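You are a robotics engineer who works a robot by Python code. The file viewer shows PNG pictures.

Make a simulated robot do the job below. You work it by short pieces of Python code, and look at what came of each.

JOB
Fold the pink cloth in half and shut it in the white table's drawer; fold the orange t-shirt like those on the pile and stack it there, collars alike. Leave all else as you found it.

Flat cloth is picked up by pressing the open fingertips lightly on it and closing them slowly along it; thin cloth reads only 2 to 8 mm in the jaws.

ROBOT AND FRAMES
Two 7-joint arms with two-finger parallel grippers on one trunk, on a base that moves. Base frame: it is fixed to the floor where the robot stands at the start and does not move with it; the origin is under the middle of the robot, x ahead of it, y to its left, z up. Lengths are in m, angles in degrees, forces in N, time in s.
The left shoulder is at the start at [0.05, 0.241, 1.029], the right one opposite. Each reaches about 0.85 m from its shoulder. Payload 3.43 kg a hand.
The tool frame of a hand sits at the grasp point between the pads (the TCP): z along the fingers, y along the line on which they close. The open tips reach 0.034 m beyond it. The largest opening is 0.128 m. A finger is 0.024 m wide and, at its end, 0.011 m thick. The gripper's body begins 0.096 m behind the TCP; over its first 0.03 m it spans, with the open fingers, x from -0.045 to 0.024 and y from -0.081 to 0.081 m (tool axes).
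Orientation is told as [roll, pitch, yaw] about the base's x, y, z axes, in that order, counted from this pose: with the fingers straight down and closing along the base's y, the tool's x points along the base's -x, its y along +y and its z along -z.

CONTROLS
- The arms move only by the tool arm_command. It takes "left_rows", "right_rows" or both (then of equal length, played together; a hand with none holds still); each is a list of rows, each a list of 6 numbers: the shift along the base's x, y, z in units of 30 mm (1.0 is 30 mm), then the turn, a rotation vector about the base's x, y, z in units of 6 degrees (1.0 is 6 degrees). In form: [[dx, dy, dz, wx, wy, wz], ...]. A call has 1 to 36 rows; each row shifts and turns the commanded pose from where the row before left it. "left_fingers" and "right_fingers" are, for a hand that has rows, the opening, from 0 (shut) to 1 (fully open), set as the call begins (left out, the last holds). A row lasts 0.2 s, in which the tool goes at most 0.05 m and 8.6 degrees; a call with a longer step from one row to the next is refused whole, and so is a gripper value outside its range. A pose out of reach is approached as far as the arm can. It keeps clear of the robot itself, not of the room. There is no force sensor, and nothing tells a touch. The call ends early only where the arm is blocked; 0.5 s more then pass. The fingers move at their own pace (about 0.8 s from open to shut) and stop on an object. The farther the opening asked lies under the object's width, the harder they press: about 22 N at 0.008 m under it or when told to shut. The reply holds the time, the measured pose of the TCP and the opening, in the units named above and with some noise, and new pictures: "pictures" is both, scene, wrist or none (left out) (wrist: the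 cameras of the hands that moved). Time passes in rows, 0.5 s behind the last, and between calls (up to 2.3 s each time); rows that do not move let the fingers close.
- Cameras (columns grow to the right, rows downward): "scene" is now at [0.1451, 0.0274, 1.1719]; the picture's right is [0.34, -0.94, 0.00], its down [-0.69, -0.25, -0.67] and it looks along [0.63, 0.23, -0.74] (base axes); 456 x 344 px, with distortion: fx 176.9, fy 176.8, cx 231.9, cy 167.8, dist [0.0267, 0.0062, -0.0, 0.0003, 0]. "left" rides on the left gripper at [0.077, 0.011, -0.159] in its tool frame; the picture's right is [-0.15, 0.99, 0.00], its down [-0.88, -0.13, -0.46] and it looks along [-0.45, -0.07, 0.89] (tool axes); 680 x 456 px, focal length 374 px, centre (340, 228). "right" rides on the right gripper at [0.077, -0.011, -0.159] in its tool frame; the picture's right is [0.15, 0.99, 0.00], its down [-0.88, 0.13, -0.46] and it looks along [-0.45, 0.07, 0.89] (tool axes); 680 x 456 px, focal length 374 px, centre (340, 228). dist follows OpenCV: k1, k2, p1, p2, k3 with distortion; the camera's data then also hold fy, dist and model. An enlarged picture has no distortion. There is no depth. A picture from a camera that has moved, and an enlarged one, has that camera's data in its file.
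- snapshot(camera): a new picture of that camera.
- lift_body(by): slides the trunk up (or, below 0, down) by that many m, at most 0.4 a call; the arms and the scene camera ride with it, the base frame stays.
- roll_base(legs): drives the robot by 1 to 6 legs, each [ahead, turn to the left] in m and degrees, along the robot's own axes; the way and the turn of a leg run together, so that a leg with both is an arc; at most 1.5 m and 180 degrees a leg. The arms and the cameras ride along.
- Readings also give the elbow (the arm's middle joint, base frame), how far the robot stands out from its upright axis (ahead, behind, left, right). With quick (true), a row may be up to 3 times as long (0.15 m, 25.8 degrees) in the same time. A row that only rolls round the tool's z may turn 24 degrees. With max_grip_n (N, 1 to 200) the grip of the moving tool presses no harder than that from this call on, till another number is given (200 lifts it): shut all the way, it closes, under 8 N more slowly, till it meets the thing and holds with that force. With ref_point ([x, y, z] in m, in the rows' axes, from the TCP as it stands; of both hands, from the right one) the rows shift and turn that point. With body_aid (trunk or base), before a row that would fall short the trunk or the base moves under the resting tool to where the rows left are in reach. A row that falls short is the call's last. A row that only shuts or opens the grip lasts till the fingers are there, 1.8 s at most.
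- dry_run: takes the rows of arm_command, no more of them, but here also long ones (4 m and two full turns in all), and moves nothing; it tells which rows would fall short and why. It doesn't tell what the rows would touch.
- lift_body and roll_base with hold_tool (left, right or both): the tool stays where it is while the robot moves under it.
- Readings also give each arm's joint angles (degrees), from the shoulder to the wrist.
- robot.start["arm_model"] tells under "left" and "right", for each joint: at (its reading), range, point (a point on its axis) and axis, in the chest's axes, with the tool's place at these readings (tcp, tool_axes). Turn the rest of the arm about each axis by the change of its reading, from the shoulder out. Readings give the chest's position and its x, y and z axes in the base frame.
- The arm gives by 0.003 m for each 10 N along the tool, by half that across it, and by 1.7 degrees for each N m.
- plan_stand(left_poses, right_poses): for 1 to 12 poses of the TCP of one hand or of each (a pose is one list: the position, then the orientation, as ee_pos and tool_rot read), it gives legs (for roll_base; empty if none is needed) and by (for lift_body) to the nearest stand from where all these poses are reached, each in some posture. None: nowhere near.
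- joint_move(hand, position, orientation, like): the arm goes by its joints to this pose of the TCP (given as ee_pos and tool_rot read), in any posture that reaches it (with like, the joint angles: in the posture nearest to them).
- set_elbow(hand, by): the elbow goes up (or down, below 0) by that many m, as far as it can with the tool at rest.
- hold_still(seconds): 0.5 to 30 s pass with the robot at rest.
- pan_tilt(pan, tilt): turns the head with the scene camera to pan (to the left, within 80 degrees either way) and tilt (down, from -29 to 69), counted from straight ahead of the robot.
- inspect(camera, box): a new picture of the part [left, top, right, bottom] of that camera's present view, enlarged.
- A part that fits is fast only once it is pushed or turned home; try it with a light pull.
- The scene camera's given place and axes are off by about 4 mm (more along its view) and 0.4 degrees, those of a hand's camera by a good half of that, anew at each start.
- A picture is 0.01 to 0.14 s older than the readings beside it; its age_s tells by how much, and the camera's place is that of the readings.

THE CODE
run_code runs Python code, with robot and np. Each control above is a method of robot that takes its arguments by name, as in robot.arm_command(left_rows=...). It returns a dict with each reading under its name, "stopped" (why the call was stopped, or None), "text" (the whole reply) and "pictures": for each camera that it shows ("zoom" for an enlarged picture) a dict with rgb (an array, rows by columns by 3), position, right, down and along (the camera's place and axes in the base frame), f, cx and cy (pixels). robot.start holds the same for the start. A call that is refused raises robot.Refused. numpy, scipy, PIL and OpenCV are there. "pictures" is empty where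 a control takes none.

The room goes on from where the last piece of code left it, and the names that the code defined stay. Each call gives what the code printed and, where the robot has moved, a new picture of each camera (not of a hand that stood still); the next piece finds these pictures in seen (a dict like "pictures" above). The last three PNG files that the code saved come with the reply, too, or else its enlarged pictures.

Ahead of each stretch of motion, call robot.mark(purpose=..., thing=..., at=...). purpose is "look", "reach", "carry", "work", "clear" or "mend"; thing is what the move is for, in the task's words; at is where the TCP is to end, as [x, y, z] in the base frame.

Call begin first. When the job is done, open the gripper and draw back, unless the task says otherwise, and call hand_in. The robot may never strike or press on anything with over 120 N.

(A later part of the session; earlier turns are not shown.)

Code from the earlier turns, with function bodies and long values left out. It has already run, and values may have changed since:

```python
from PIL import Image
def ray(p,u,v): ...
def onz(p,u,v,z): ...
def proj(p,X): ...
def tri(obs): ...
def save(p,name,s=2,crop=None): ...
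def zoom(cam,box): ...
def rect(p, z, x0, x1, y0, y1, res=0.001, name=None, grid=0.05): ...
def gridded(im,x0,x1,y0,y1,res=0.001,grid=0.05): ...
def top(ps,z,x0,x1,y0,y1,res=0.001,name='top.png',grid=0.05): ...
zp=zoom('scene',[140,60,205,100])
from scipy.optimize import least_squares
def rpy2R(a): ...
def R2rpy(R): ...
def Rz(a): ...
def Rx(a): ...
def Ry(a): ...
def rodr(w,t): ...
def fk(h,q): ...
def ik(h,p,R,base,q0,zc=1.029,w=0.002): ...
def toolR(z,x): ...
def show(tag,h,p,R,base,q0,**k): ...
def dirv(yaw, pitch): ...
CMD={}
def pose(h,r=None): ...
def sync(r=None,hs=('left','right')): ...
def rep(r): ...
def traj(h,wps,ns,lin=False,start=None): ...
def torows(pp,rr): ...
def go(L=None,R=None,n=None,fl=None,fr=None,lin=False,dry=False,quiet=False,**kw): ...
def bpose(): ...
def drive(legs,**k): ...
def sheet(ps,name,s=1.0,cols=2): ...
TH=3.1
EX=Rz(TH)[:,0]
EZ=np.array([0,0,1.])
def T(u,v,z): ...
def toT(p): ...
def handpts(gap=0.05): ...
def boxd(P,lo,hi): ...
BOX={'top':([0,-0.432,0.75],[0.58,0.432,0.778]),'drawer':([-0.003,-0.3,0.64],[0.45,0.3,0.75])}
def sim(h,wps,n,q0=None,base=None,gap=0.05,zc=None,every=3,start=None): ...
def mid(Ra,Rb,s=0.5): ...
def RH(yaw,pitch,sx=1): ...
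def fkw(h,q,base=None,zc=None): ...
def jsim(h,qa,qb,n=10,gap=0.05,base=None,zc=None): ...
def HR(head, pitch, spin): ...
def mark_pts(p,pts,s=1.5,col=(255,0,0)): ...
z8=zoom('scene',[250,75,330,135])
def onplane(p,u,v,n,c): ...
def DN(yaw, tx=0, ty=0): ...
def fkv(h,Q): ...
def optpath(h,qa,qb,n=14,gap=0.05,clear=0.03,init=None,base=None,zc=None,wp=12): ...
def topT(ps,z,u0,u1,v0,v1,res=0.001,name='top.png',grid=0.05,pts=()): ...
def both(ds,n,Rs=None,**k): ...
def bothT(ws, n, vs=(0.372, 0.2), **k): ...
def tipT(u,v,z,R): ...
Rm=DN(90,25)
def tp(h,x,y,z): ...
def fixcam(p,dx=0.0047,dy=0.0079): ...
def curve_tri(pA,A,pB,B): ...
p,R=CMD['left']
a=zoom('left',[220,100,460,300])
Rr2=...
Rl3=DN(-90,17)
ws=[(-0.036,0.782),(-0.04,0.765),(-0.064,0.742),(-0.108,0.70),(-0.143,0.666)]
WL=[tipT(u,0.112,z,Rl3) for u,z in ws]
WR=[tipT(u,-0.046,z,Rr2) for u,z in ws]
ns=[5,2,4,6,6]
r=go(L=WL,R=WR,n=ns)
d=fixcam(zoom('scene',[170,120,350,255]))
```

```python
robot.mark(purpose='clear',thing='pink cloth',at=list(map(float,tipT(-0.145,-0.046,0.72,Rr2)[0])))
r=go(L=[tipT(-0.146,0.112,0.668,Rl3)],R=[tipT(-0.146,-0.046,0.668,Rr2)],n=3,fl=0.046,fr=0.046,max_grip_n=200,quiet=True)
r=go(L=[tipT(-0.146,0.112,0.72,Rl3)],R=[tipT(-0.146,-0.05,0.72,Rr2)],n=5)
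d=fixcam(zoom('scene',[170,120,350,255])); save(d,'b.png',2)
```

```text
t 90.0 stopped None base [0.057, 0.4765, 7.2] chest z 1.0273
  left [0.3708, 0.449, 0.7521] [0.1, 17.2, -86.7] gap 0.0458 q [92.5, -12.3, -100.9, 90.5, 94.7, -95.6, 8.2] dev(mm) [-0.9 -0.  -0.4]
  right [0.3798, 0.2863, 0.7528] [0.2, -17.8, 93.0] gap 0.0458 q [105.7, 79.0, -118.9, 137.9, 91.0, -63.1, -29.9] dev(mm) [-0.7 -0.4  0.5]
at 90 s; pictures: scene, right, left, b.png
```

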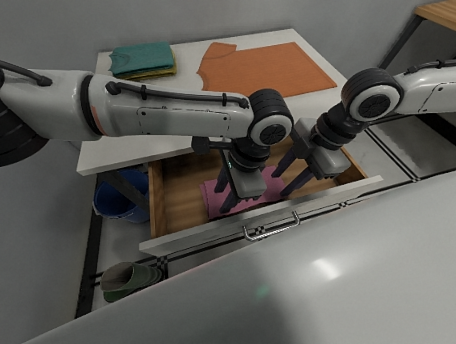

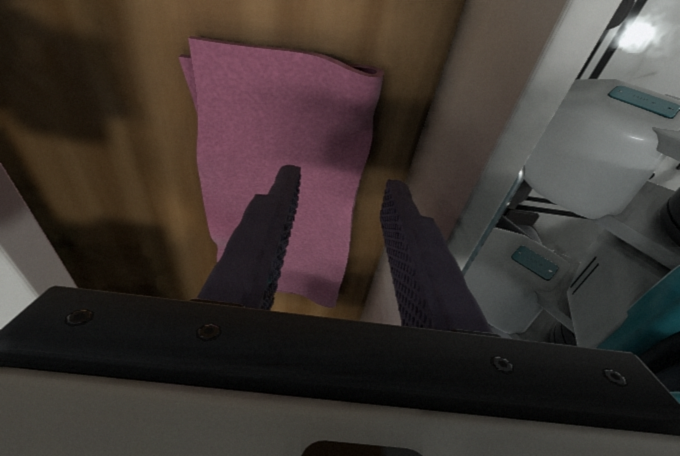

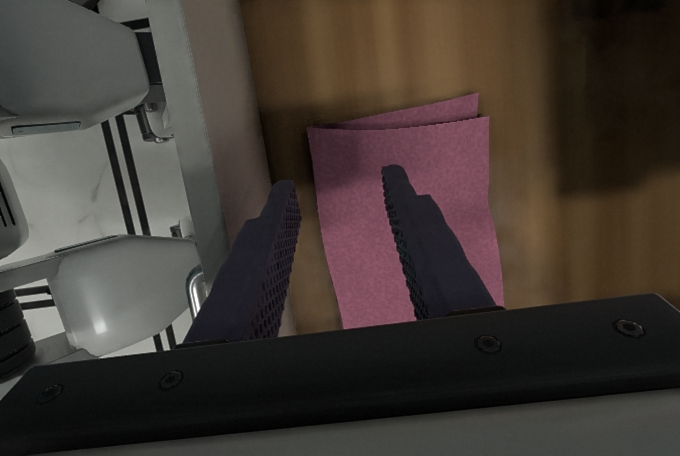

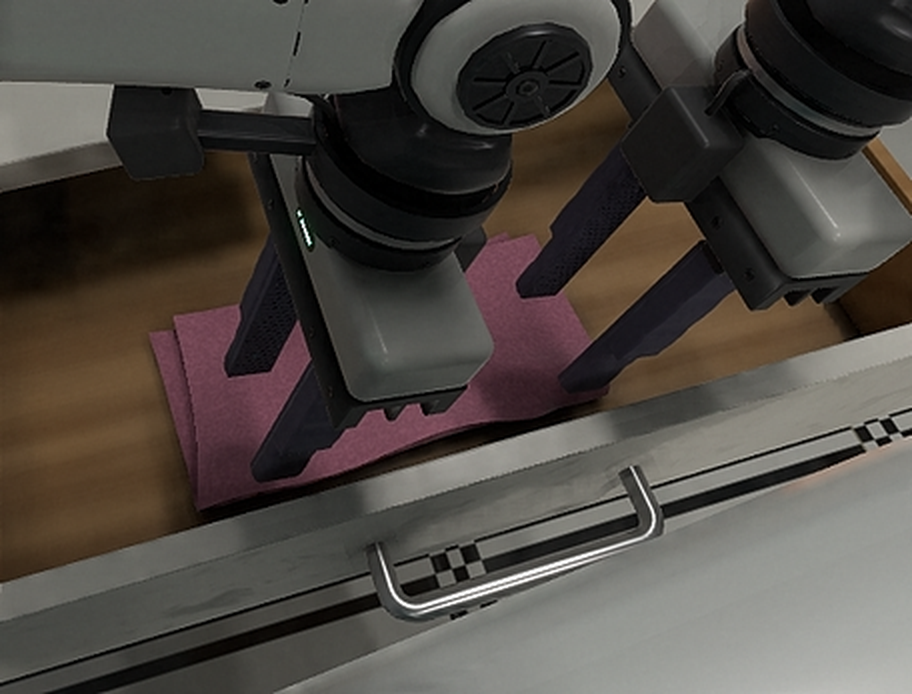

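```python
i=topT([seen['right'],seen['left']],0.654,-0.22,0.02,-0.15,0.22,0.0005,'a.png')
Rpush=DN(90,48,24); print(Rpush[:,2])
def tipc(R,gap,s): # leading corner of the far finger, relative to TCP
    P=handpts(gap)@R.T; return (P@EX)[handpts(gap)[:,2]>0.03].max()
lead=tipc(Rpush,0.0,1); print(lead)
WR=[tipT(-0.15,-0.10,0.775,mid(Rr2,Rpush,0.2)),tipT(-0.19,-0.19,0.79,mid(Rr2,Rpush,0.6)),tipT(-0.243,-0.235,0.765,Rpush),tipT(-0.246,-0.24,0.712,Rpush)]
ns=[5,5,5,4]
BOX['side']=([-0.21,-0.282,0.63],[0.3,-0.268,0.736])
PEND=T(0.004-lead,toT(WR[-1][0])[1],WR[-1][0][2])
q=sim('right',WR+[(PEND,Rpush)],ns+[10],gap=0.0,every=2)
go(R=WR+[(PEND,Rpush)],n=ns+[10],dry=True);
P=toT(PEND+handpts(0)@Rpush.T);print(P[np.argsort(boxd(P,*BOX['top']))[:5]])
```

```text
[ 0.3694  0.6999 -0.6113]
0.02387804589864582
2 [0.38 0.27 0.78] [ 109.   88. -116.  140.   96.  -67.  -35.] err 0.000 0.0 elb [ 0.21 -0.06  1.03] {'top': 0.111, 'drawer': 0.045, 'handle': 0.077, 'floor': 0.097, 'side': 0.145}
4 [0.378 0.247 0.801] [ 112.   96. -113.  140.  100.  -72.  -42.] err 0.000 0.0 elb [ 0.16 -0.07  1.01] {'top': 0.131, 'drawer': 0.047, 'handle': 0.092, 'floor': 0.117, 'side': 0.152}
6 [0.373 0.216 0.809] [ 113.  107. -111.  139.  103.  -75.  -52.] err 0.000 0.0 elb [ 0.11 -0.06  0.99] {'top': 0.142, 'drawer': 0.047, 'handle': 0.105, 'floor': 0.126, 'side': 0.144}
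8 [0.356 0.173 0.815] [ 113.  122. -108.  136.  108.  -79.  -66.] err 0.000 0.0 elb [ 0.04 -0.04  0.96] {'top': 0.16, 'drawer': 0.039, 'handle': 0.121, 'floor': 0.131, 'side': 0.11}
10 [0.336 0.135 0.817] [ 114.  133. -106.  132.  113.  -83.  -78.] err 0.000 0.0 elb [-0.01 -0.02  0.94] {'top': 0.18, 'drawer': 0.035, 'handle': 0.143, 'floor': 0.134, 'side': 0.083}
12 [0.31  0.108 0.81 ] [ 115.  142. -105.  127.  116.  -87.  -89.] err 0.000 0.0 elb [-0.05  0.01  0.93] {'top': 0.205, 'drawer': 0.029, 'handle': 0.157, 'floor': 0.128, 'side': 0.061}
14 [0.286 0.088 0.794] [  97.  145. -107.  122.  128.  -76. -108.] err 0.000 0.0 elb [-0.08  0.02  0.99] {'top': 0.228, 'drawer': 0.022, 'handle': 0.165, 'floor': 0.117, 'side': 0.044}
16 [0.279 0.081 0.773] [  95.  145. -112.  118.  132.  -72. -116.] err 0.000 0.0 elb [-0.08  0.02  1.  ] {'top': 0.23, 'drawer': 0.012, 'handle': 0.162, 'floor': 0.098, 'side': 0.033}
18 [0.278 0.079 0.739] [  97.  143. -119.  114.  130.  -70. -120.] err 0.000 0.0 elb [-0.07  0.02  0.99] {'top': 0.226, 'drawer': 0.014, 'handle': 0.155, 'floor': 0.067, 'side': 0.031}
20 [0.281 0.078 0.733] [  98.  143. -120.  114.  129.  -70. -120.] err 0.000 0.0 elb [-0.07  0.01  0.98] {'top': 0.223, 'drawer': 0.011, 'handle': 0.155, 'floor': 0.06, 'side': 0.028}
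22 [0.303 0.079 0.733] [ 100.  139. -120.  113.  129.  -68. -118.] err 0.000 0.0 elb [-0.05  0.    0.98] {'top': 0.2, 'drawer': -0.007, 'handle': 0.155, 'floor': 0.054, 'side': 0.007}
24 [0.346 0.081 0.733] [ 103.  132. -122.  111.  130.  -65. -114.] err 0.000 0.0 elb [-0.02 -0.02  0.97] {'top': 0.158, 'drawer': -0.001, 'handle': 0.159, 'floor': 0.053, 'side': -0.002}
26 [0.405 0.084 0.733] [ 107.  121. -126.  106.  131.  -60. -110.] err 0.000 0.0 elb [ 0.03 -0.04  0.97] {'top': 0.1, 'drawer': 0.025, 'handle': 0.181, 'floor': 0.053, 'side': -0.002}
28 [0.477 0.088 0.733] [ 113.  107. -134.   97.  138.  -55. -110.] err 0.000 0.0 elb [ 0.11 -0.06  0.98] {'top': 0.031, 'drawer': 0.036, 'handle': 0.226, 'floor': 0.053, 'side': -0.001}
29 [0.517 0.091 0.733] [ 114.   97. -139.   91.  147.  -52. -114.] err 0.000 0.0 elb [ 0.16 -0.07  1.  ] {'top': 0.011, 'drawer': 0.073, 'handle': 0.24, 'floor': 0.053, 'side': -0.001}
right rows 29 max step 0.040 m 3.1 deg
every row is in reach
[[-0.003  -0.2525  0.7394]
 [-0.012  -0.2821  0.766 ]
 [-0.012  -0.2981  0.7482]
 [-0.0096 -0.3606  0.7883]
 [ 0.0151 -0.3688  0.7957]]
at 90 s; pictures: scene, a.png
```

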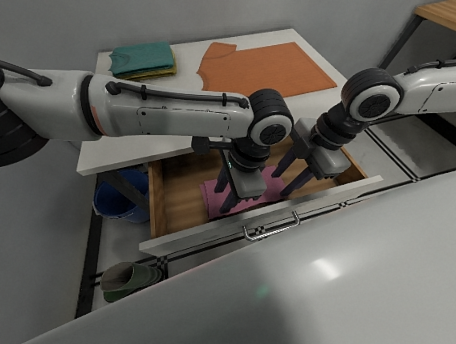

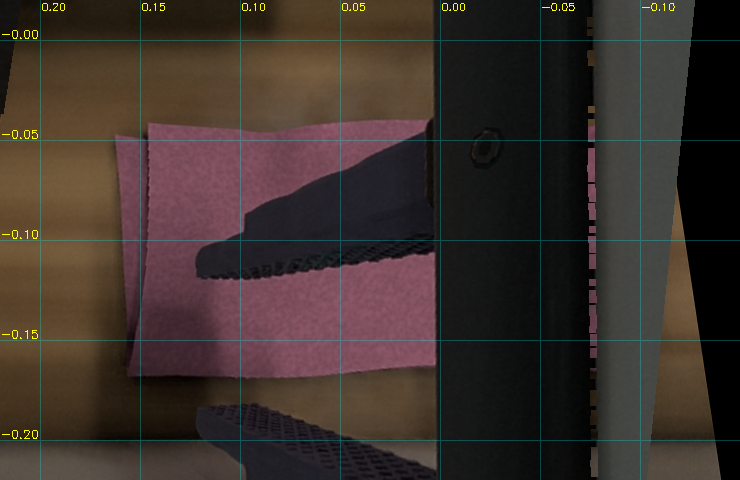

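```python
BOX.pop('side')
Ra=DN(-90,5,-8); Rb=DN(-90,0,22)
leadb=tipc(Rb,0.0,1); print(leadb)
WL=[tipT(-0.15,0.125,0.775,mid(Rl3,Ra,0.4)),tipT(-0.2,0.14,0.785,mid(Rl3,Ra,0.8)),tipT(-0.247,0.15,0.76,Ra),tipT(-0.248,0.15,0.712,Ra)]
WR=[tipT(-0.14,-0.075,0.785,Rr2),tipT(-0.11,-0.13,0.83,DN(90,10)),tipT(-0.08,-0.18,0.85,DN(90,5)),tipT(-0.06,-0.21,0.86,DN(90,0))]
ns=[4,4,4,4]
PE=T(0.003-leadb,0.15,0.712+0.034*np.cos(np.radians(22)))
WP=[(T(-0.12,0.15,0.745),Rb),(PE-0.012*EX,Rb),(PE,Rb)]
q=sim('left',WL+WP,ns+[7,6,3],gap=0.0,every=2)
go(L=WL+WP,R=WR+[(None,None)]*3,n=ns+[7,6,3],dry=True);
P=toT(PE+handpts(0)@Rb.T);print(P[np.argsort(boxd(P,*BOX['top']))[:5]])
```

```text
0.022935646576375673
2 [0.371 0.457 0.788] [ 95.  -8. -96.  94.  98. -97.   8.] err 0.000 0.0 elb [0.38 0.7  1.05] {'top': 0.109, 'drawer': 0.045, 'handle': 0.087, 'floor': 0.105}
4 [0.369 0.465 0.808] [ 96.  -5. -93.  97. 100. -97.   7.] err 0.000 0.0 elb [0.39 0.72 1.06] {'top': 0.126, 'drawer': 0.05, 'handle': 0.101, 'floor': 0.125}
6 [0.35  0.473 0.816] [ 96.  -1. -91. 103. 102. -96.  10.] err 0.000 0.0 elb [0.39 0.73 1.06] {'top': 0.141, 'drawer': 0.042, 'handle': 0.101, 'floor': 0.132}
8 [0.32  0.48  0.819] [ 95.   2. -90. 110. 103. -94.  14.] err 0.000 0.0 elb [0.38 0.75 1.06] {'top': 0.16, 'drawer': 0.038, 'handle': 0.1, 'floor': 0.135}
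10 [0.291 0.486 0.81 ] [ 94.   3. -90. 116. 103. -92.  19.] err 0.000 0.0 elb [0.38 0.76 1.05] {'top': 0.173, 'drawer': 0.028, 'handle': 0.094, 'floor': 0.127}
12 [0.273 0.489 0.794] [ 92.   4. -92. 120. 100. -89.  22.] err 0.000 0.0 elb [0.38 0.76 1.04] {'top': 0.177, 'drawer': 0.018, 'handle': 0.084, 'floor': 0.111}
14 [0.272 0.489 0.766] [ 90.   3. -95. 119.  96. -87.  22.] err 0.000 0.0 elb [0.38 0.76 1.02] {'top': 0.164, 'drawer': 0.011, 'handle': 0.067, 'floor': 0.084}
16 [0.272 0.489 0.746] [ 88.   3. -98. 119.  93. -85.  22.] err 0.000 0.0 elb [0.38 0.76 1.01] {'top': 0.157, 'drawer': 0.009, 'handle': 0.061, 'floor': 0.064}
18 [0.29  0.49  0.745] [  90.    3. -100.  123.   86.  -85.   26.] err 0.000 0.0 elb [0.39 0.76 1.03] {'top': 0.157, 'drawer': -0.008, 'handle': 0.061, 'floor': 0.064}
20 [0.331 0.494 0.745] [  93.    4. -102.  123.   78.  -85.   26.] err 0.000 0.0 elb [0.38 0.76 1.04] {'top': 0.14, 'drawer': 0.007, 'handle': 0.068, 'floor': 0.062}
22 [0.377 0.497 0.745] [  94.    5. -105.  122.   70.  -84.   26.] err 0.000 0.0 elb [0.38 0.77 1.05] {'top': 0.123, 'drawer': 0.04, 'handle': 0.098, 'floor': 0.062}
24 [0.412 0.499 0.745] [  95.    7. -106.  120.   65.  -82.   23.] err 0.000 0.0 elb [0.38 0.78 1.05] {'top': 0.087, 'drawer': 0.057, 'handle': 0.108, 'floor': 0.062}
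26 [0.447 0.501 0.744] [  95.    8. -107.  114.   66.  -79.   17.] err 0.000 0.0 elb [0.38 0.78 1.05] {'top': 0.053, 'drawer': 0.062, 'handle': 0.115, 'floor': 0.062}
28 [0.475 0.503 0.744] [  95.    8. -107.  109.   67.  -77.   12.] err 0.000 0.0 elb [0.38 0.79 1.05] {'top': 0.026, 'drawer': 0.076, 'handle': 0.127, 'floor': 0.061}
30 [0.489 0.503 0.744] [  95.    8. -106.  106.   67.  -76.    9.] err 0.000 0.0 elb [0.38 0.79 1.05] {'top': 0.014, 'drawer': 0.086, 'handle': 0.135, 'floor': 0.061}
32 [0.495 0.504 0.744] [  95.    8. -106.  105.   68.  -75.    8.] err 0.000 0.0 elb [0.38 0.79 1.05] {'top': 0.011, 'drawer': 0.091, 'handle': 0.139, 'floor': 0.061}
left rows 32 max step 0.023 m 4.3 deg
right rows 32 max step 0.020 m 2.0 deg
every row is in reach
[[-0.0108  0.138   0.7796]
 [-0.0108  0.162   0.7796]
 [-0.0032  0.138   0.7395]
 [-0.0032  0.162   0.7395]
 [-0.0162  0.138   0.7343]]
at 90 s; pictures: scene
```

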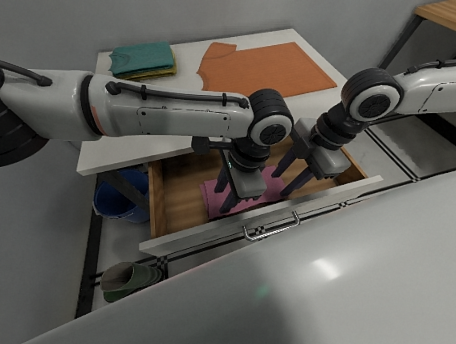

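```python
robot.mark(purpose='reach',thing='drawer',at=list(map(float,WL[-1][0])))
r=go(L=WL,R=WR,n=ns,fl=0.0,fr=0.036,quiet=True)
assert not r['stopped']
robot.mark(purpose='work',thing='drawer',at=list(map(float,PE)))
r=go(L=WP,n=[7,6,4])
a=zoom('left',[240,100,480,280]); save(a,'a.png',1.2)
```

```text
t 97.5 stopped None base [0.057, 0.4765, 7.2] chest z 1.0275
  left [0.4939, 0.5038, 0.7438] [21.7, 0.0, -86.7] gap 0.0 q [93.8, 8.6, -105.5, 104.3, 67.6, -76.2, 7.0] dev(mm) [-1.1  0.1  0.3]
  right [0.4735, 0.1411, 0.8952] [0.3, 0.0, 92.9] gap 0.0358 q [121.1, 77.6, -105.2, 112.9, 102.3, -101.8, -50.0] dev(mm) [-0.9 -1.   1.2]
at 98 s; pictures: scene, right, left, a.png
```

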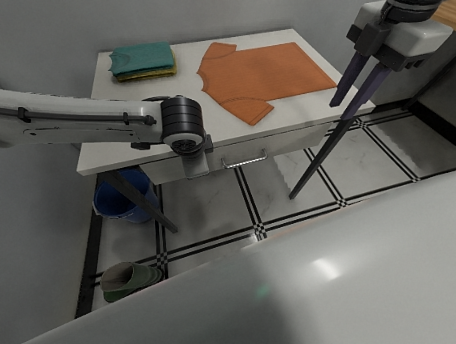

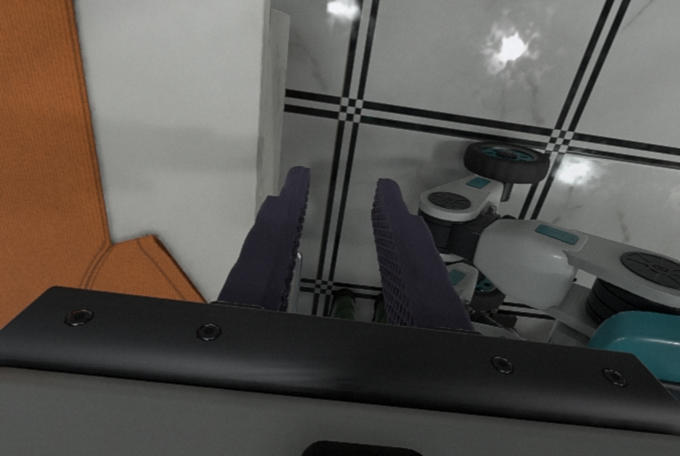

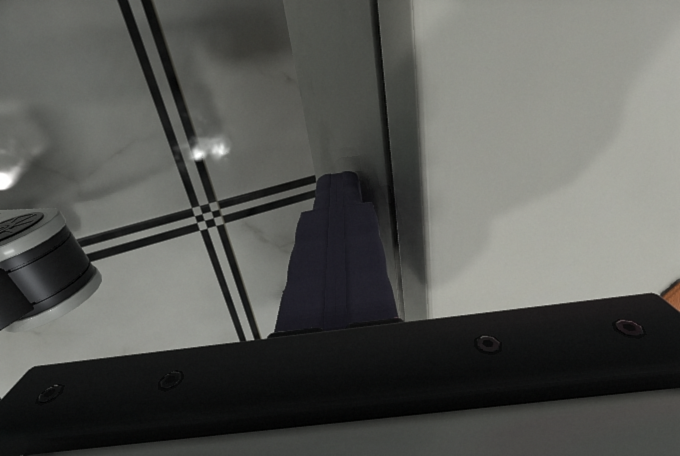

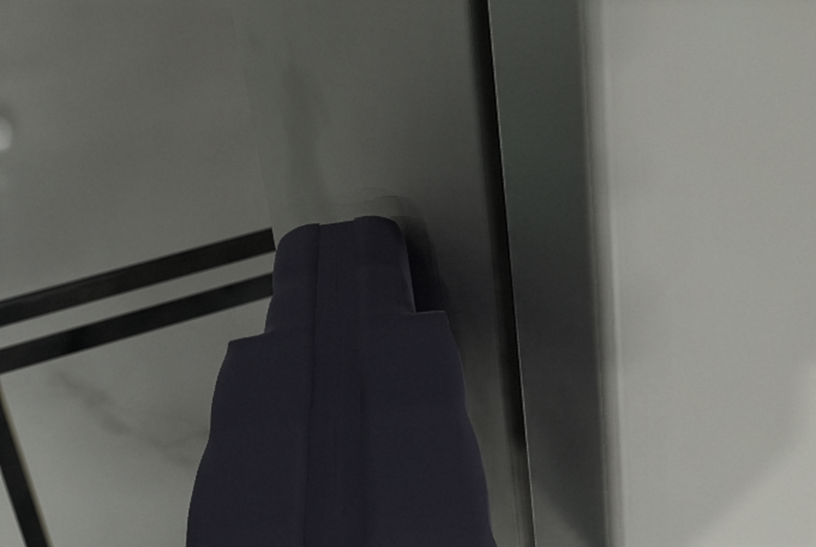

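```python
r=go(L=[(PE+0.003*EX,Rb)],n=2)
d=fixcam(zoom('scene',[210,135,290,195]))
Image.fromarray(mark_pts(d,[[0.4947,0.2891,0.6919],[0.5263,0.2855,0.69],[0.5165,0.4275,0.692],[0.485,0.4235,0.692]],2)).save('a.png')
```

```text
t 98.0 stopped None base [0.057, 0.4765, 7.2] chest z 1.0275
  left [0.4954, 0.5039, 0.7438] [21.7, 0.0, -86.8] gap 0.0 q [93.8, 8.6, -105.5, 104.0, 67.7, -76.1, 6.5] dev(mm) [-2.6  0.   0.3]
  right [0.4735, 0.1411, 0.8952] [0.3, 0.0, 92.9] gap 0.0358 q [121.1, 77.6, -105.2, 112.9, 102.3, -101.8, -50.0] dev(mm) [-0.9 -1.   1.2]
at 98 s; pictures: scene, a.png
```

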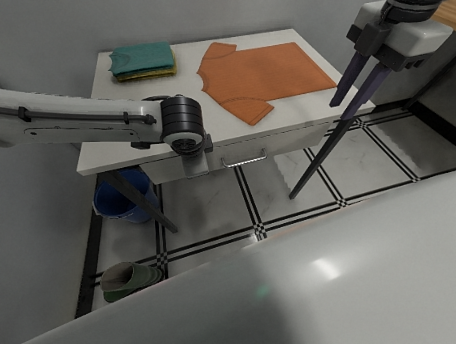

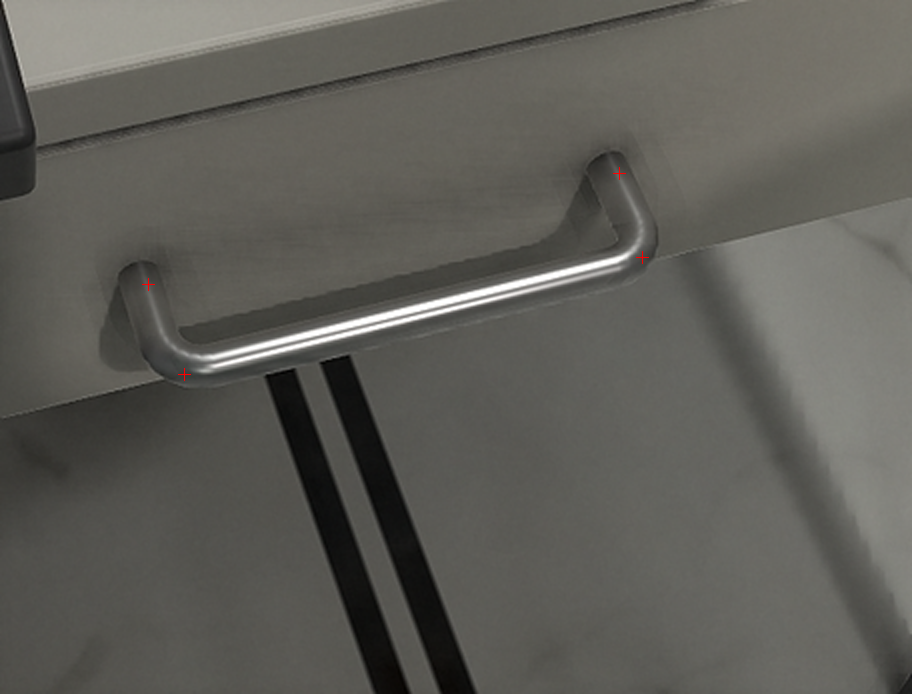

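```python
zs=[fixcam(zoom('scene',bx)) for bx in ([185,30,345,135],[190,35,270,95],[260,35,345,100],[100,35,185,90])]
i=topT(zs[:3],0.784,-0.02,0.6,-0.47,0.15,0.0006,'a.png')
zp2=zs[3]; save(zp2,'b.png',2.2)
# pile corners from three stands
print(zp['rgb'].shape,z8['rgb'].shape)
```

```text
(347, 456, 3) (347, 456, 3)
at 98 s; pictures: a.png, b.png
```

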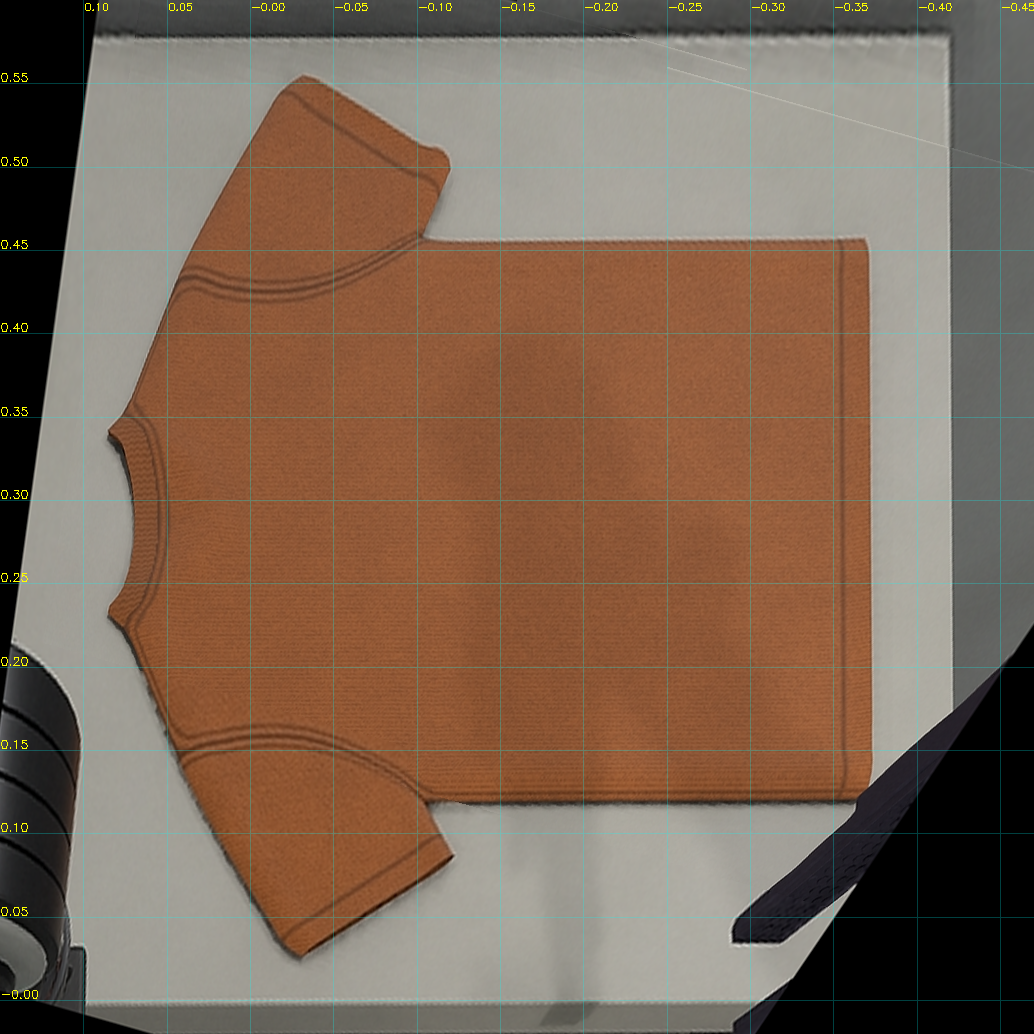

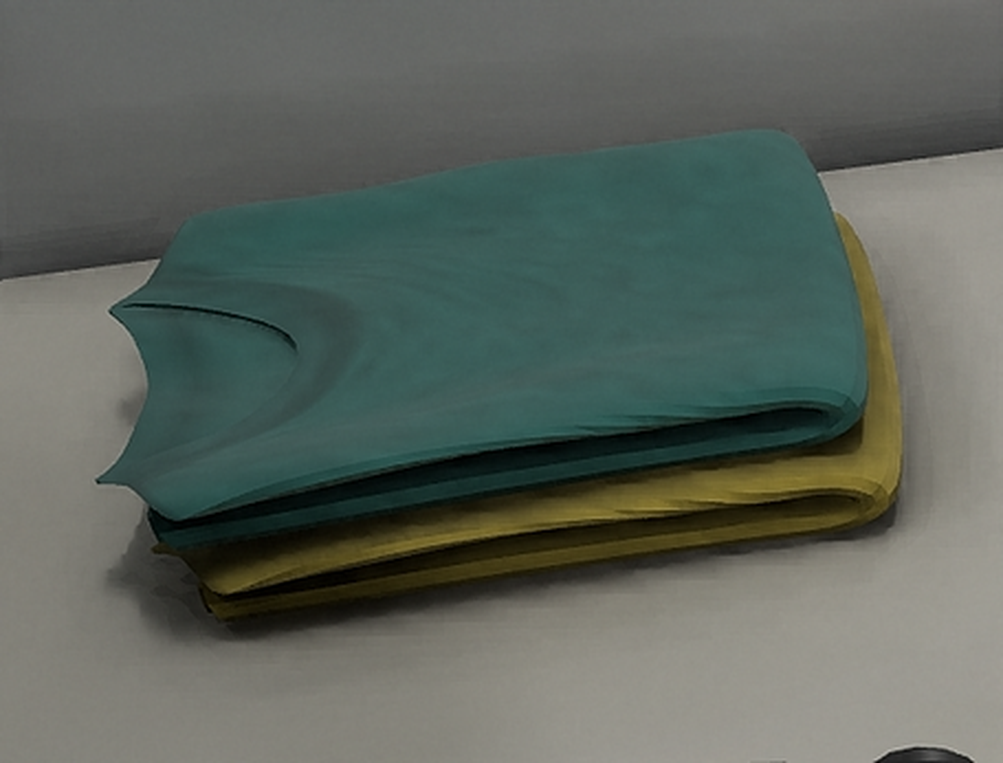

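```python
s=2.2; zpf=fixcam(zp); z8f=fixcam(z8)
for nm,(a1,a2,a3) in dict(nearTip=((116,375),(127,331),(96,482)),farTip=((277,263),(204,209),(108,310)),neck=((360,299),(330,287),(298,350)),foldNearInner=((660,478),(765,500),(832,420))).items():
    X,e=tri([(zpf,a1[0]/s,a1[1]/s),(z8f,a2[0]/s,a2[1]/s),(zp2,a3[0]/s,a3[1]/s)]);print(nm,toT(X),e)
i=topT([zp2],0.825,0.25,0.62,0.1,0.47,0.0005,'a.png')
i=topT([zpf],0.825,0.25,0.62,0.1,0.47,0.0005,'b.png')
```

```text
nearTip [0.3705 0.3699 0.8157] [0.0011, 0.0009, 0.0007]
farTip [0.4683 0.3732 0.8161] [0.0008, 0.0005, 0.0009]
neck [0.43   0.3166 0.8181] [0.0044, 0.0024, 0.0021]
foldNearInner [0.3487 0.1643 0.8156] [0.0003, 0.0014, 0.0016]
at 98 s; pictures: a.png, b.png
```

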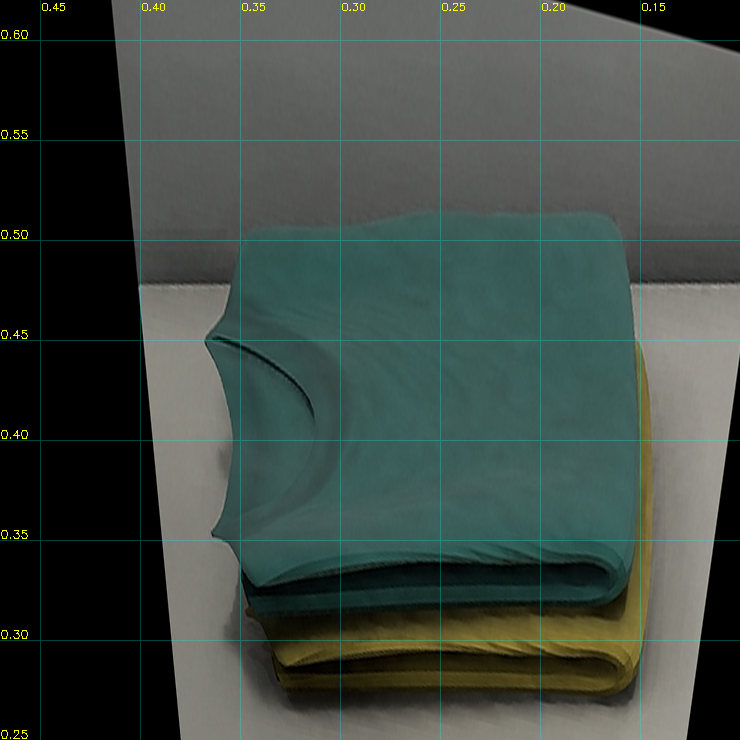

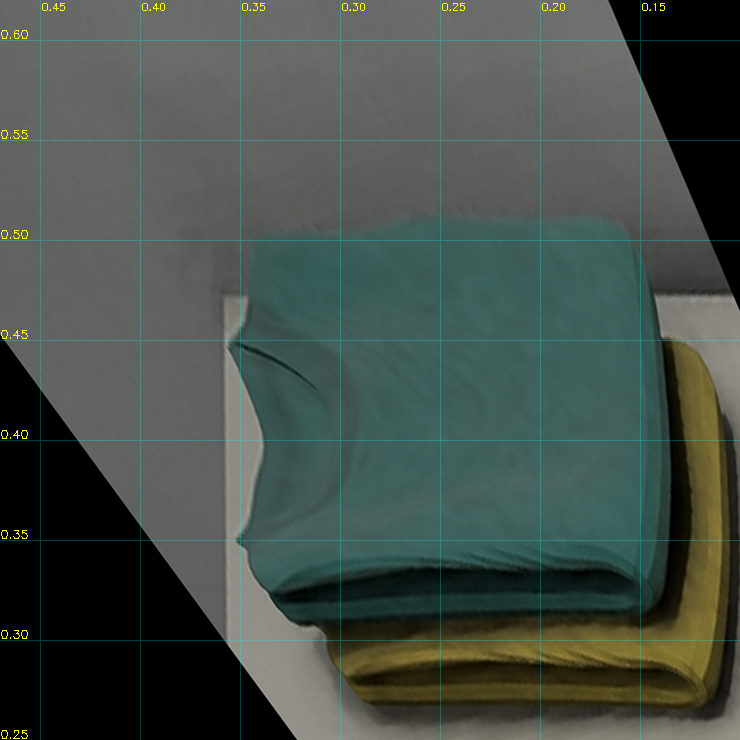

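```python
SR=robot.snapshot(camera='right')['pictures']['right']
bx,by,bh=bpose();B=Rz(bh);ob=np.array([0.0542,0.4758,0])
def rel(X): return B.T@(X-ob)
ny=B[:,1]
for nm,uv in dict(teal=(590,345),teal2=(610,318),thigh=(585,232),thigh2=(480,235),knee=(420,205),wheel=(465,160),hipdisc=(622,262)).items():
    print(nm,[rel(onplane(SR,*uv,ny,ny@ob+yy)).round(3) for yy in (-0.1,-0.15,-0.2)])
a=zoom('right',[400,120,680,360]);save(a,'a.png',1.4)
```

```text
teal [array([-0.003, -0.1  ,  0.662]), array([ 0.05 , -0.15 ,  0.717]), array([ 0.103, -0.2  ,  0.771])]
teal2 [array([-0.074, -0.1  ,  0.6  ]), array([-0.011, -0.15 ,  0.663]), array([ 0.052, -0.2  ,  0.726])]
thigh [array([-0.221, -0.1  ,  0.291]), array([-0.138, -0.15 ,  0.397]), array([-0.054, -0.2  ,  0.502])]
thigh2 [array([ 0.044, -0.1  ,  0.34 ]), array([ 0.09 , -0.15 ,  0.439]), array([ 0.137, -0.2  ,  0.538])]
knee [array([ 0.147, -0.1  ,  0.194]), array([ 0.179, -0.15 ,  0.313]), array([ 0.211, -0.2  ,  0.432])]
wheel [array([-0.104, -0.1  , -0.248]), array([-0.037, -0.15 , -0.068]), array([ 0.03 , -0.2  ,  0.112])]
hipdisc [array([-0.219, -0.1  ,  0.421]), array([-0.136, -0.15 ,  0.508]), array([-0.053, -0.2  ,  0.596])]
at 98 s; pictures: a.png
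```

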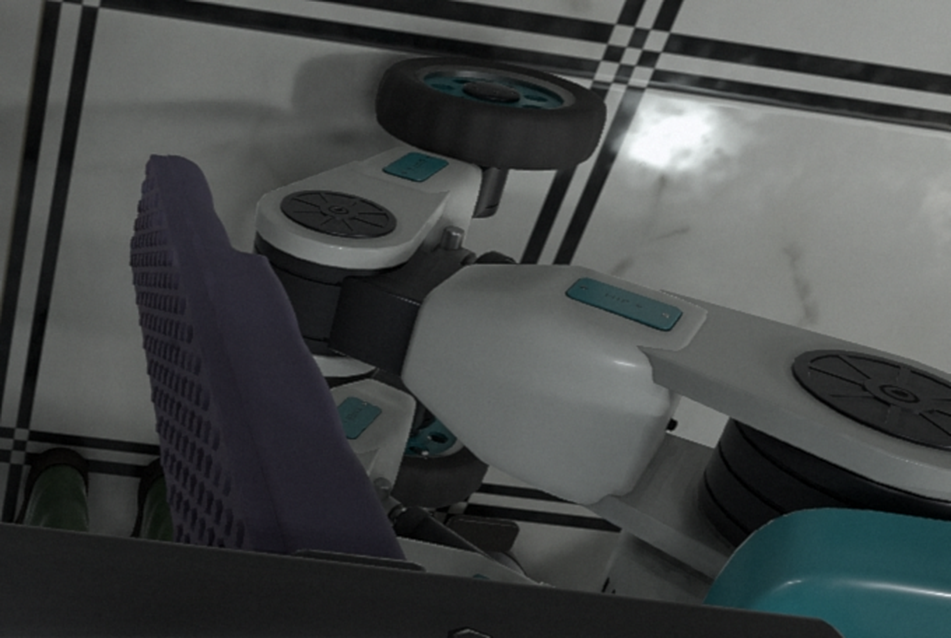

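```python
def legsim(b,legs):
    x,y,h=b;h=np.radians(h)
    for d,t in legs:
        t=np.radians(t)
        if abs(t)<1e-6: x+=d*np.cos(h);y+=d*np.sin(h)
        else: x+=d/t*(np.sin(h+t)-np.sin(h)); y+=-d/t*(np.cos(h+t)-np.cos(h))
        h+=t
    return np.array([x,y,np.degrees(h)])
def solve_legs(b,goal,arc=0.16,last=0.06,x0=(-80,0.2)):
    mk=lambda s:[[0,float(s[0])],[float(s[1]),0],[arc,float(goal[2]-b[2]-s[0])],[last,0]]
    s=least_squares(lambda s:legsim(b,mk(s))[:2]-goal[:2],x0,x_scale=[100,1]).x
    return mk(s)
GB=np.r_[T(-0.19,-0.12,0)[:2],TH]
legs=solve_legs(bpose(),GB);print(legs,[legsim(bpose(),legs[:i]).round(3) for i in range(1,5)])
def rebase(pR,bfrom,bto):
    p,R=pR;A=Rz(bto[2]-bfrom[2]);return (A@(p-np.r_[bfrom[:2],0])+np.r_[bto[:2],0],A@R)
HL=rebase(tipT(0.075,-0.04,0.85,DN(-90)),GB,bpose()); HRr=rebase(tipT(0.144,-0.345,0.85,DN(90)),GB,bpose())
print(toT(HL[0]),toT(HRr[0]))
WL=[(PE-0.05*EX+0.01*EZ,mid(Rb,HL[1],0.3)),(PE-0.11*EX+0.09*EZ,mid(Rb,HL[1],0.7)),HL]
BOX={'top':([0,-0.425,0.75],[0.58,0.432,0.78]),'drawer':([-0.0,-0.3,0.63],[0.45,0.3,0.75]),'handle':([-0.04,-0.075,0.684],[0,0.078,0.699]),'pile':([0.33,0.15,0.78],[0.515,0.375,0.828])}
sim('left',WL,[4,5,5],gap=0.03)
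go(L=WL,R=[(None,None),(None,None),HRr],n=[4,5,5],dry=True);
for nm,h,pr in (('near sleeve','left',tipT(0.068,-0.043,0.783,DN(-90))),('near hem','right',tipT(0.144,-0.347,0.783,DN(90))),('sleeve end','left',tipT(0.31,-0.043,0.80,DN(-90,0,-15))),('far hem','right',tipT(0.432,-0.347,0.783,DN(90))),('far cuff','left',tipT(0.52,-0.06,0.783,DN(0,0,26)))):
    show(nm,h,*pr,GB,[90,40,-80,90,90,-95,-40])
```

```text
[[0, -70.1226444850012], [0.20148431436155034, 0], [0.16, 66.02264448500121], [0.06, 0]] [array([  0.057,   0.476, -62.923]), array([  0.149,   0.297, -62.923]), array([0.28 , 0.222, 3.1  ]), array([0.34 , 0.225, 3.1  ])]
[-0.2001  0.2453  0.884 ] [-0.1095 -0.054   0.884 ]
3 [0.458 0.502 0.75 ] [  94.    9. -103.  109.   72.  -79.   10.] err 0.000 0.0 elb [0.38 0.79 1.04] {'top': 0.026, 'drawer': 0.022, 'handle': 0.064, 'pile': 0.34}
6 [0.421 0.499 0.779] [ 96.  10. -99. 112.  81. -83.  11.] err 0.000 0.0 elb [0.38 0.79 1.06] {'top': 0.061, 'drawer': 0.061, 'handle': 0.083, 'pile': 0.37}
9 [0.385 0.498 0.834] [100.  10. -91. 115.  93. -88.  13.] err 0.000 0.0 elb [0.37 0.8  1.08] {'top': 0.102, 'drawer': 0.113, 'handle': 0.135, 'pile': 0.406}
12 [0.342 0.537 0.867] [103.  18. -86. 123. 102. -91.  15.] err 0.000 0.0 elb [0.36 0.84 1.1 ] {'top': 0.153, 'drawer': 0.166, 'handle': 0.199, 'pile': 0.444}
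14 [0.31  0.589 0.884] [104.  29. -82. 132. 109. -93.  14.] err 0.000 0.0 elb [0.33 0.89 1.1 ] {'top': 0.187, 'drawer': 0.2, 'handle': 0.256, 'pile': 0.471}
left rows 14 max step 0.033 m 1.8 deg
right rows 14 max step 0.049 m 0.8 deg
every row is in reach
near sleeve left [ 90.  28. -84. 136.  94. -94.  19.] err 0.000 0.0 elbow [0.65 0.61 1.03] wrist [0.59 0.32 1.05]
near hem right [ 87.  61. -81. 132.  93. -95. -19.] err 0.000 0.0 elbow [ 0.58 -0.27  1.02] wrist [0.69 0.02 1.05]
sleeve end left [  89.   12.  -82.   61.   97. -106.  -39.] err 0.000 0.0 elbow [0.68 0.53 1.03] wrist [0.9  0.33 1.06]
far hem right [ 90.  22. -84.  48.  86. -94. -64.] err 0.000 0.0 elbow [ 0.7  -0.1   1.03] wrist [0.97 0.03 1.05]
far cuff left [ 86.   5. -82.  49.  64. -75.  45.] err 0.000 0.0 elbow [0.69 0.49 1.01] wrist [0.93 0.32 1.03]
at 98 s; pictures: scene
```

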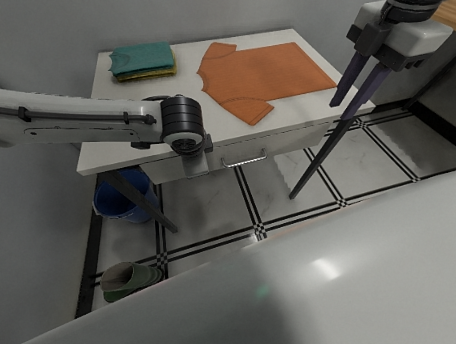

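```python
robot.mark(purpose='clear',thing='drawer',at=list(map(float,HL[0])))
r=go(L=WL,R=[(None,None),(CMD['right'][0]*0.55+HRr[0]*0.45,mid(CMD['right'][1],HRr[1])),HRr],n=[4,5,5],quiet=True)
assert not r['stopped']
robot.mark(purpose='reach',thing='orange t-shirt',at=list(map(float,tipT(0.075,-0.04,0.85,DN(-90))[0])))
r=drive(legs)
r=rep(robot.pan_tilt(pan=0,tilt=50))
print(toT(np.r_[bpose()[:2],0]),toT(CMD['left'][0]),toT(CMD['right'][0]))
```

```text
t 109.6 stopped None base [0.3435, 0.2235, 3.6] chest z 1.0288
  left [0.6025, 0.3212, 0.8832] [0.2, 0.0, -86.6] gap 0.0 q [104.3, 29.3, -82.3, 132.2, 108.9, -92.3, 14.0] dev(mm) [0. 0. 0.]
  right [0.69, 0.0205, 0.8845] [0.2, 0.1, 93.6] gap 0.0358 q [120.2, 58.5, -104.0, 128.5, 109.6, -90.1, -22.1] dev(mm) [0. 0. 0.]
t 110.8 stopped None base [0.3439, 0.2236, 3.6] chest z 1.0288
  left [0.6027, 0.3212, 0.8834] [0.2, 0.0, -86.6] gap 0.0 q [104.3, 29.3, -82.3, 132.2, 108.9, -92.3, 14.0] dev(mm) [0.2 0.  0.2]
  right [0.6902, 0.0205, 0.8847] [0.2, 0.1, 93.6] gap 0.0358 q [120.2, 58.6, -104.0, 128.5, 109.6, -90.1, -22.1] dev(mm) [0.2 0.  0.2]
[-0.1859 -0.1215  0.    ] [ 0.0776 -0.038   0.8832] [ 0.1487 -0.343   0.8845]
at 111 s; pictures: scene, right, left
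```

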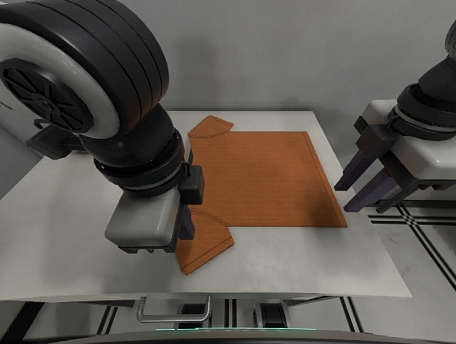

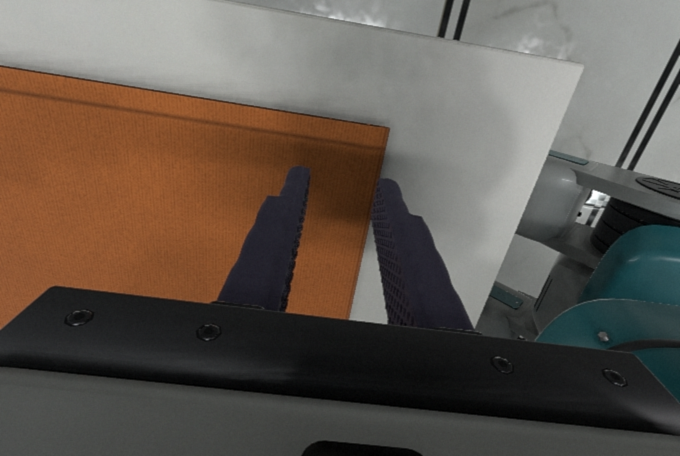

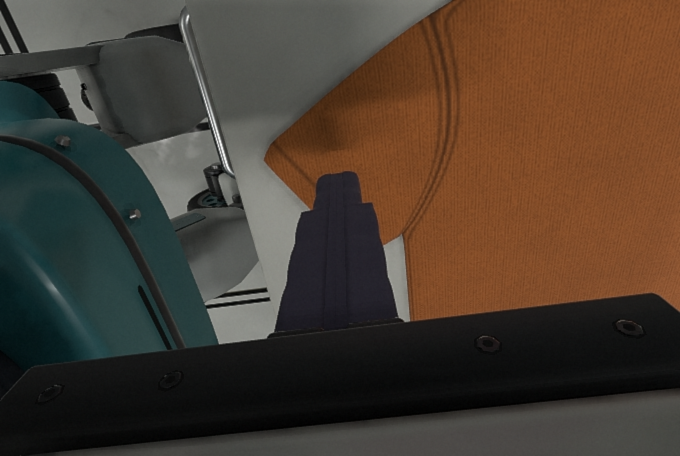

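```python
i=topT([seen['left']],0.783,-0.03,0.3,-0.2,0.12,0.0005,'a.png')
i=topT([seen['right']],0.783,-0.03,0.3,-0.47,-0.15,0.0005,'b.png')
z1=zoom('right',[340,95,430,155]); z2=fixcam(zoom('scene',[170,225,245,282])); z3=fixcam(zoom('scene',[290,195,360,245])); z4=zoom('left',[240,120,330,180])
sheet([z1,z4,z2,z3],'c.png')
```

```text
c.png cell 680 456
at 111 s; pictures: a.png, b.png, c.png
```

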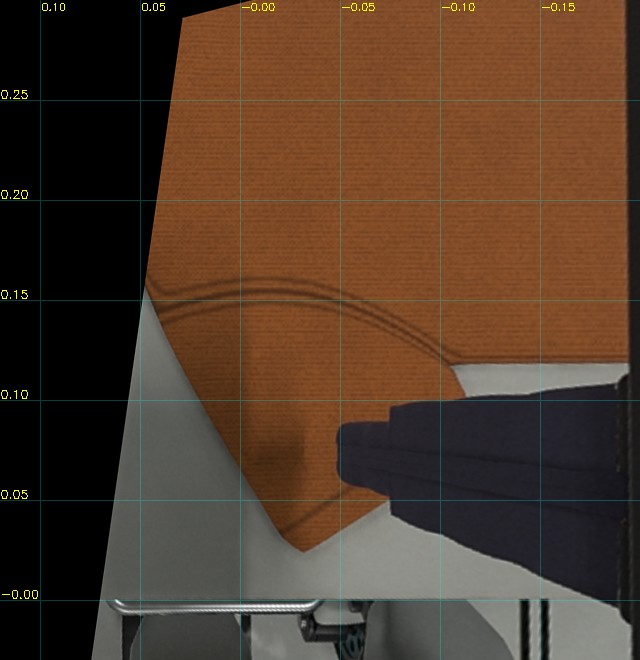

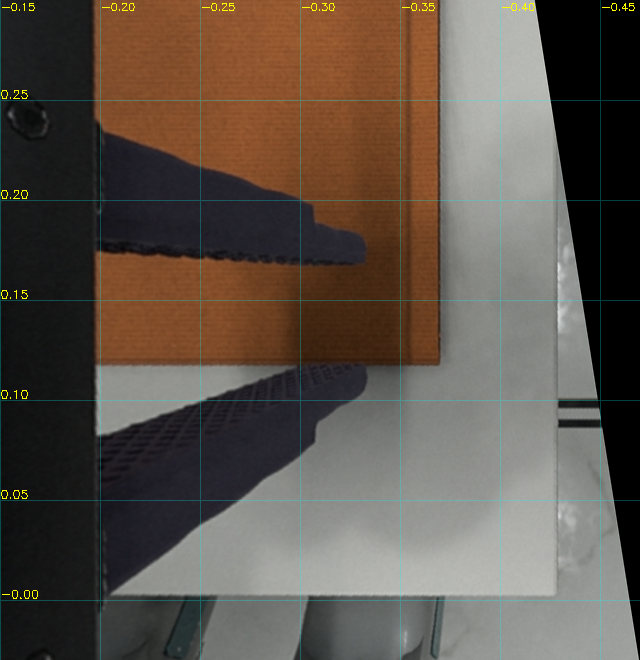

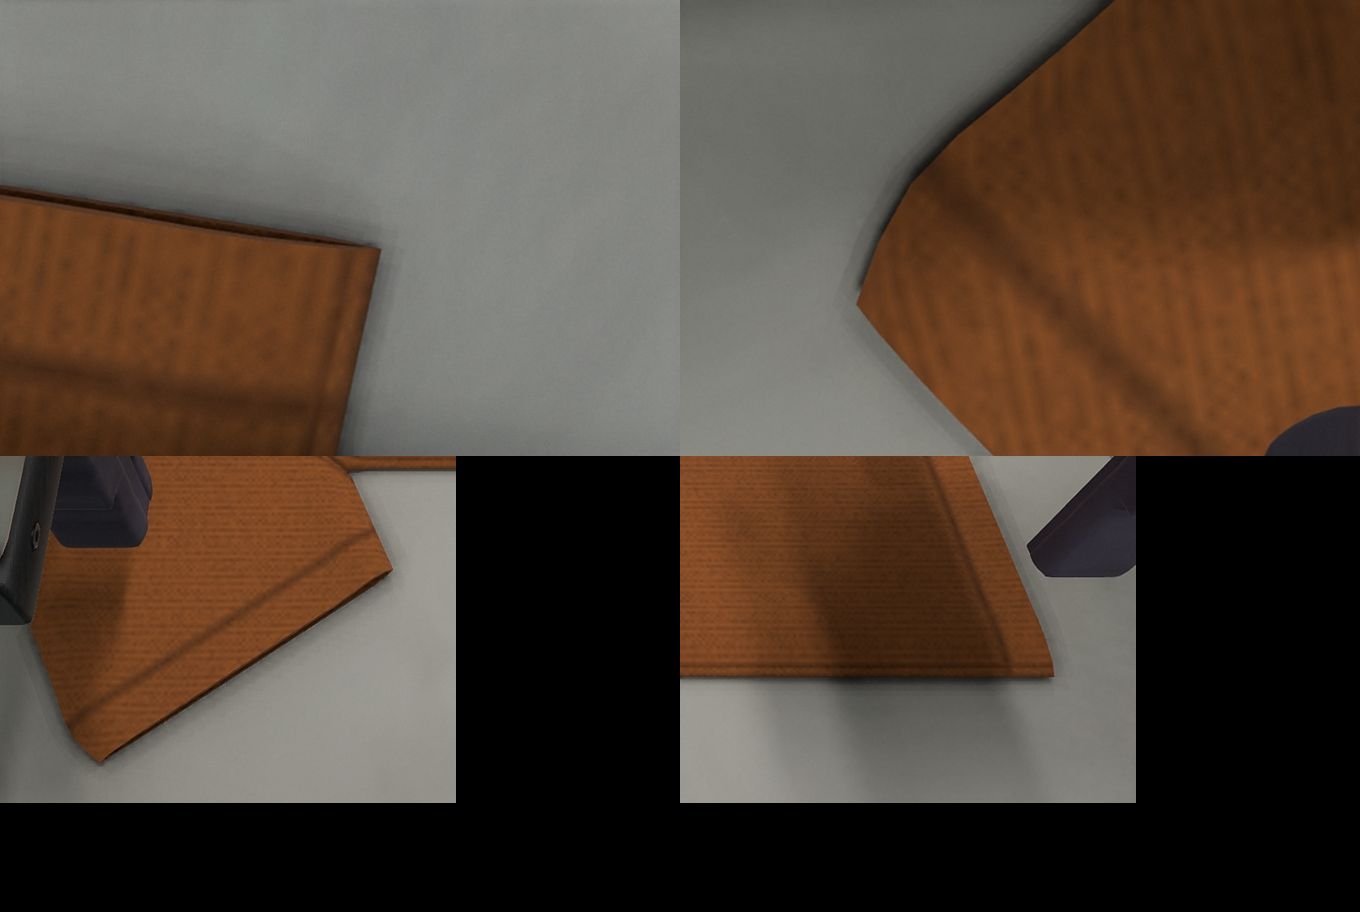

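```python
RL=DN(-90);RR=DN(90)
robot.mark(purpose='reach',thing='orange t-shirt',at=list(map(float,tipT(0.068,-0.043,0.783,RL)[0])))
r=go(L=[tipT(0.068,-0.043,0.795,RL),tipT(0.068,-0.043,0.7815,RL)],R=[tipT(0.144,-0.346,0.795,RR),tipT(0.144,-0.346,0.7815,RR)],n=[5,4],fl=0.034,fr=0.034)
def wz(box=(220,100,460,260),name='a.png',extra=()):
    a=zoom('left',list(box));b=zoom('right',list(box));sheet([a,b]+list(extra),name);return a,b
wz();
```

```text
t 112.9 stopped None base [0.3438, 0.2236, 3.6] chest z 1.0289
  left [0.593, 0.3159, 0.8169] [0.2, 0.0, -87.1] gap 0.034 q [97.1, 27.5, -90.4, 136.1, 96.3, -87.5, 17.8] dev(mm) [-0.2  0.2  1.4]
  right [0.6857, 0.0176, 0.8166] [0.1, 0.1, 93.1] gap 0.0339 q [111.5, 60.1, -108.6, 132.3, 98.1, -83.3, -19.6] dev(mm) [0.2 0.3 1.1]
a.png cell 680 456
at 113 s; pictures: scene, right, left, a.png
```

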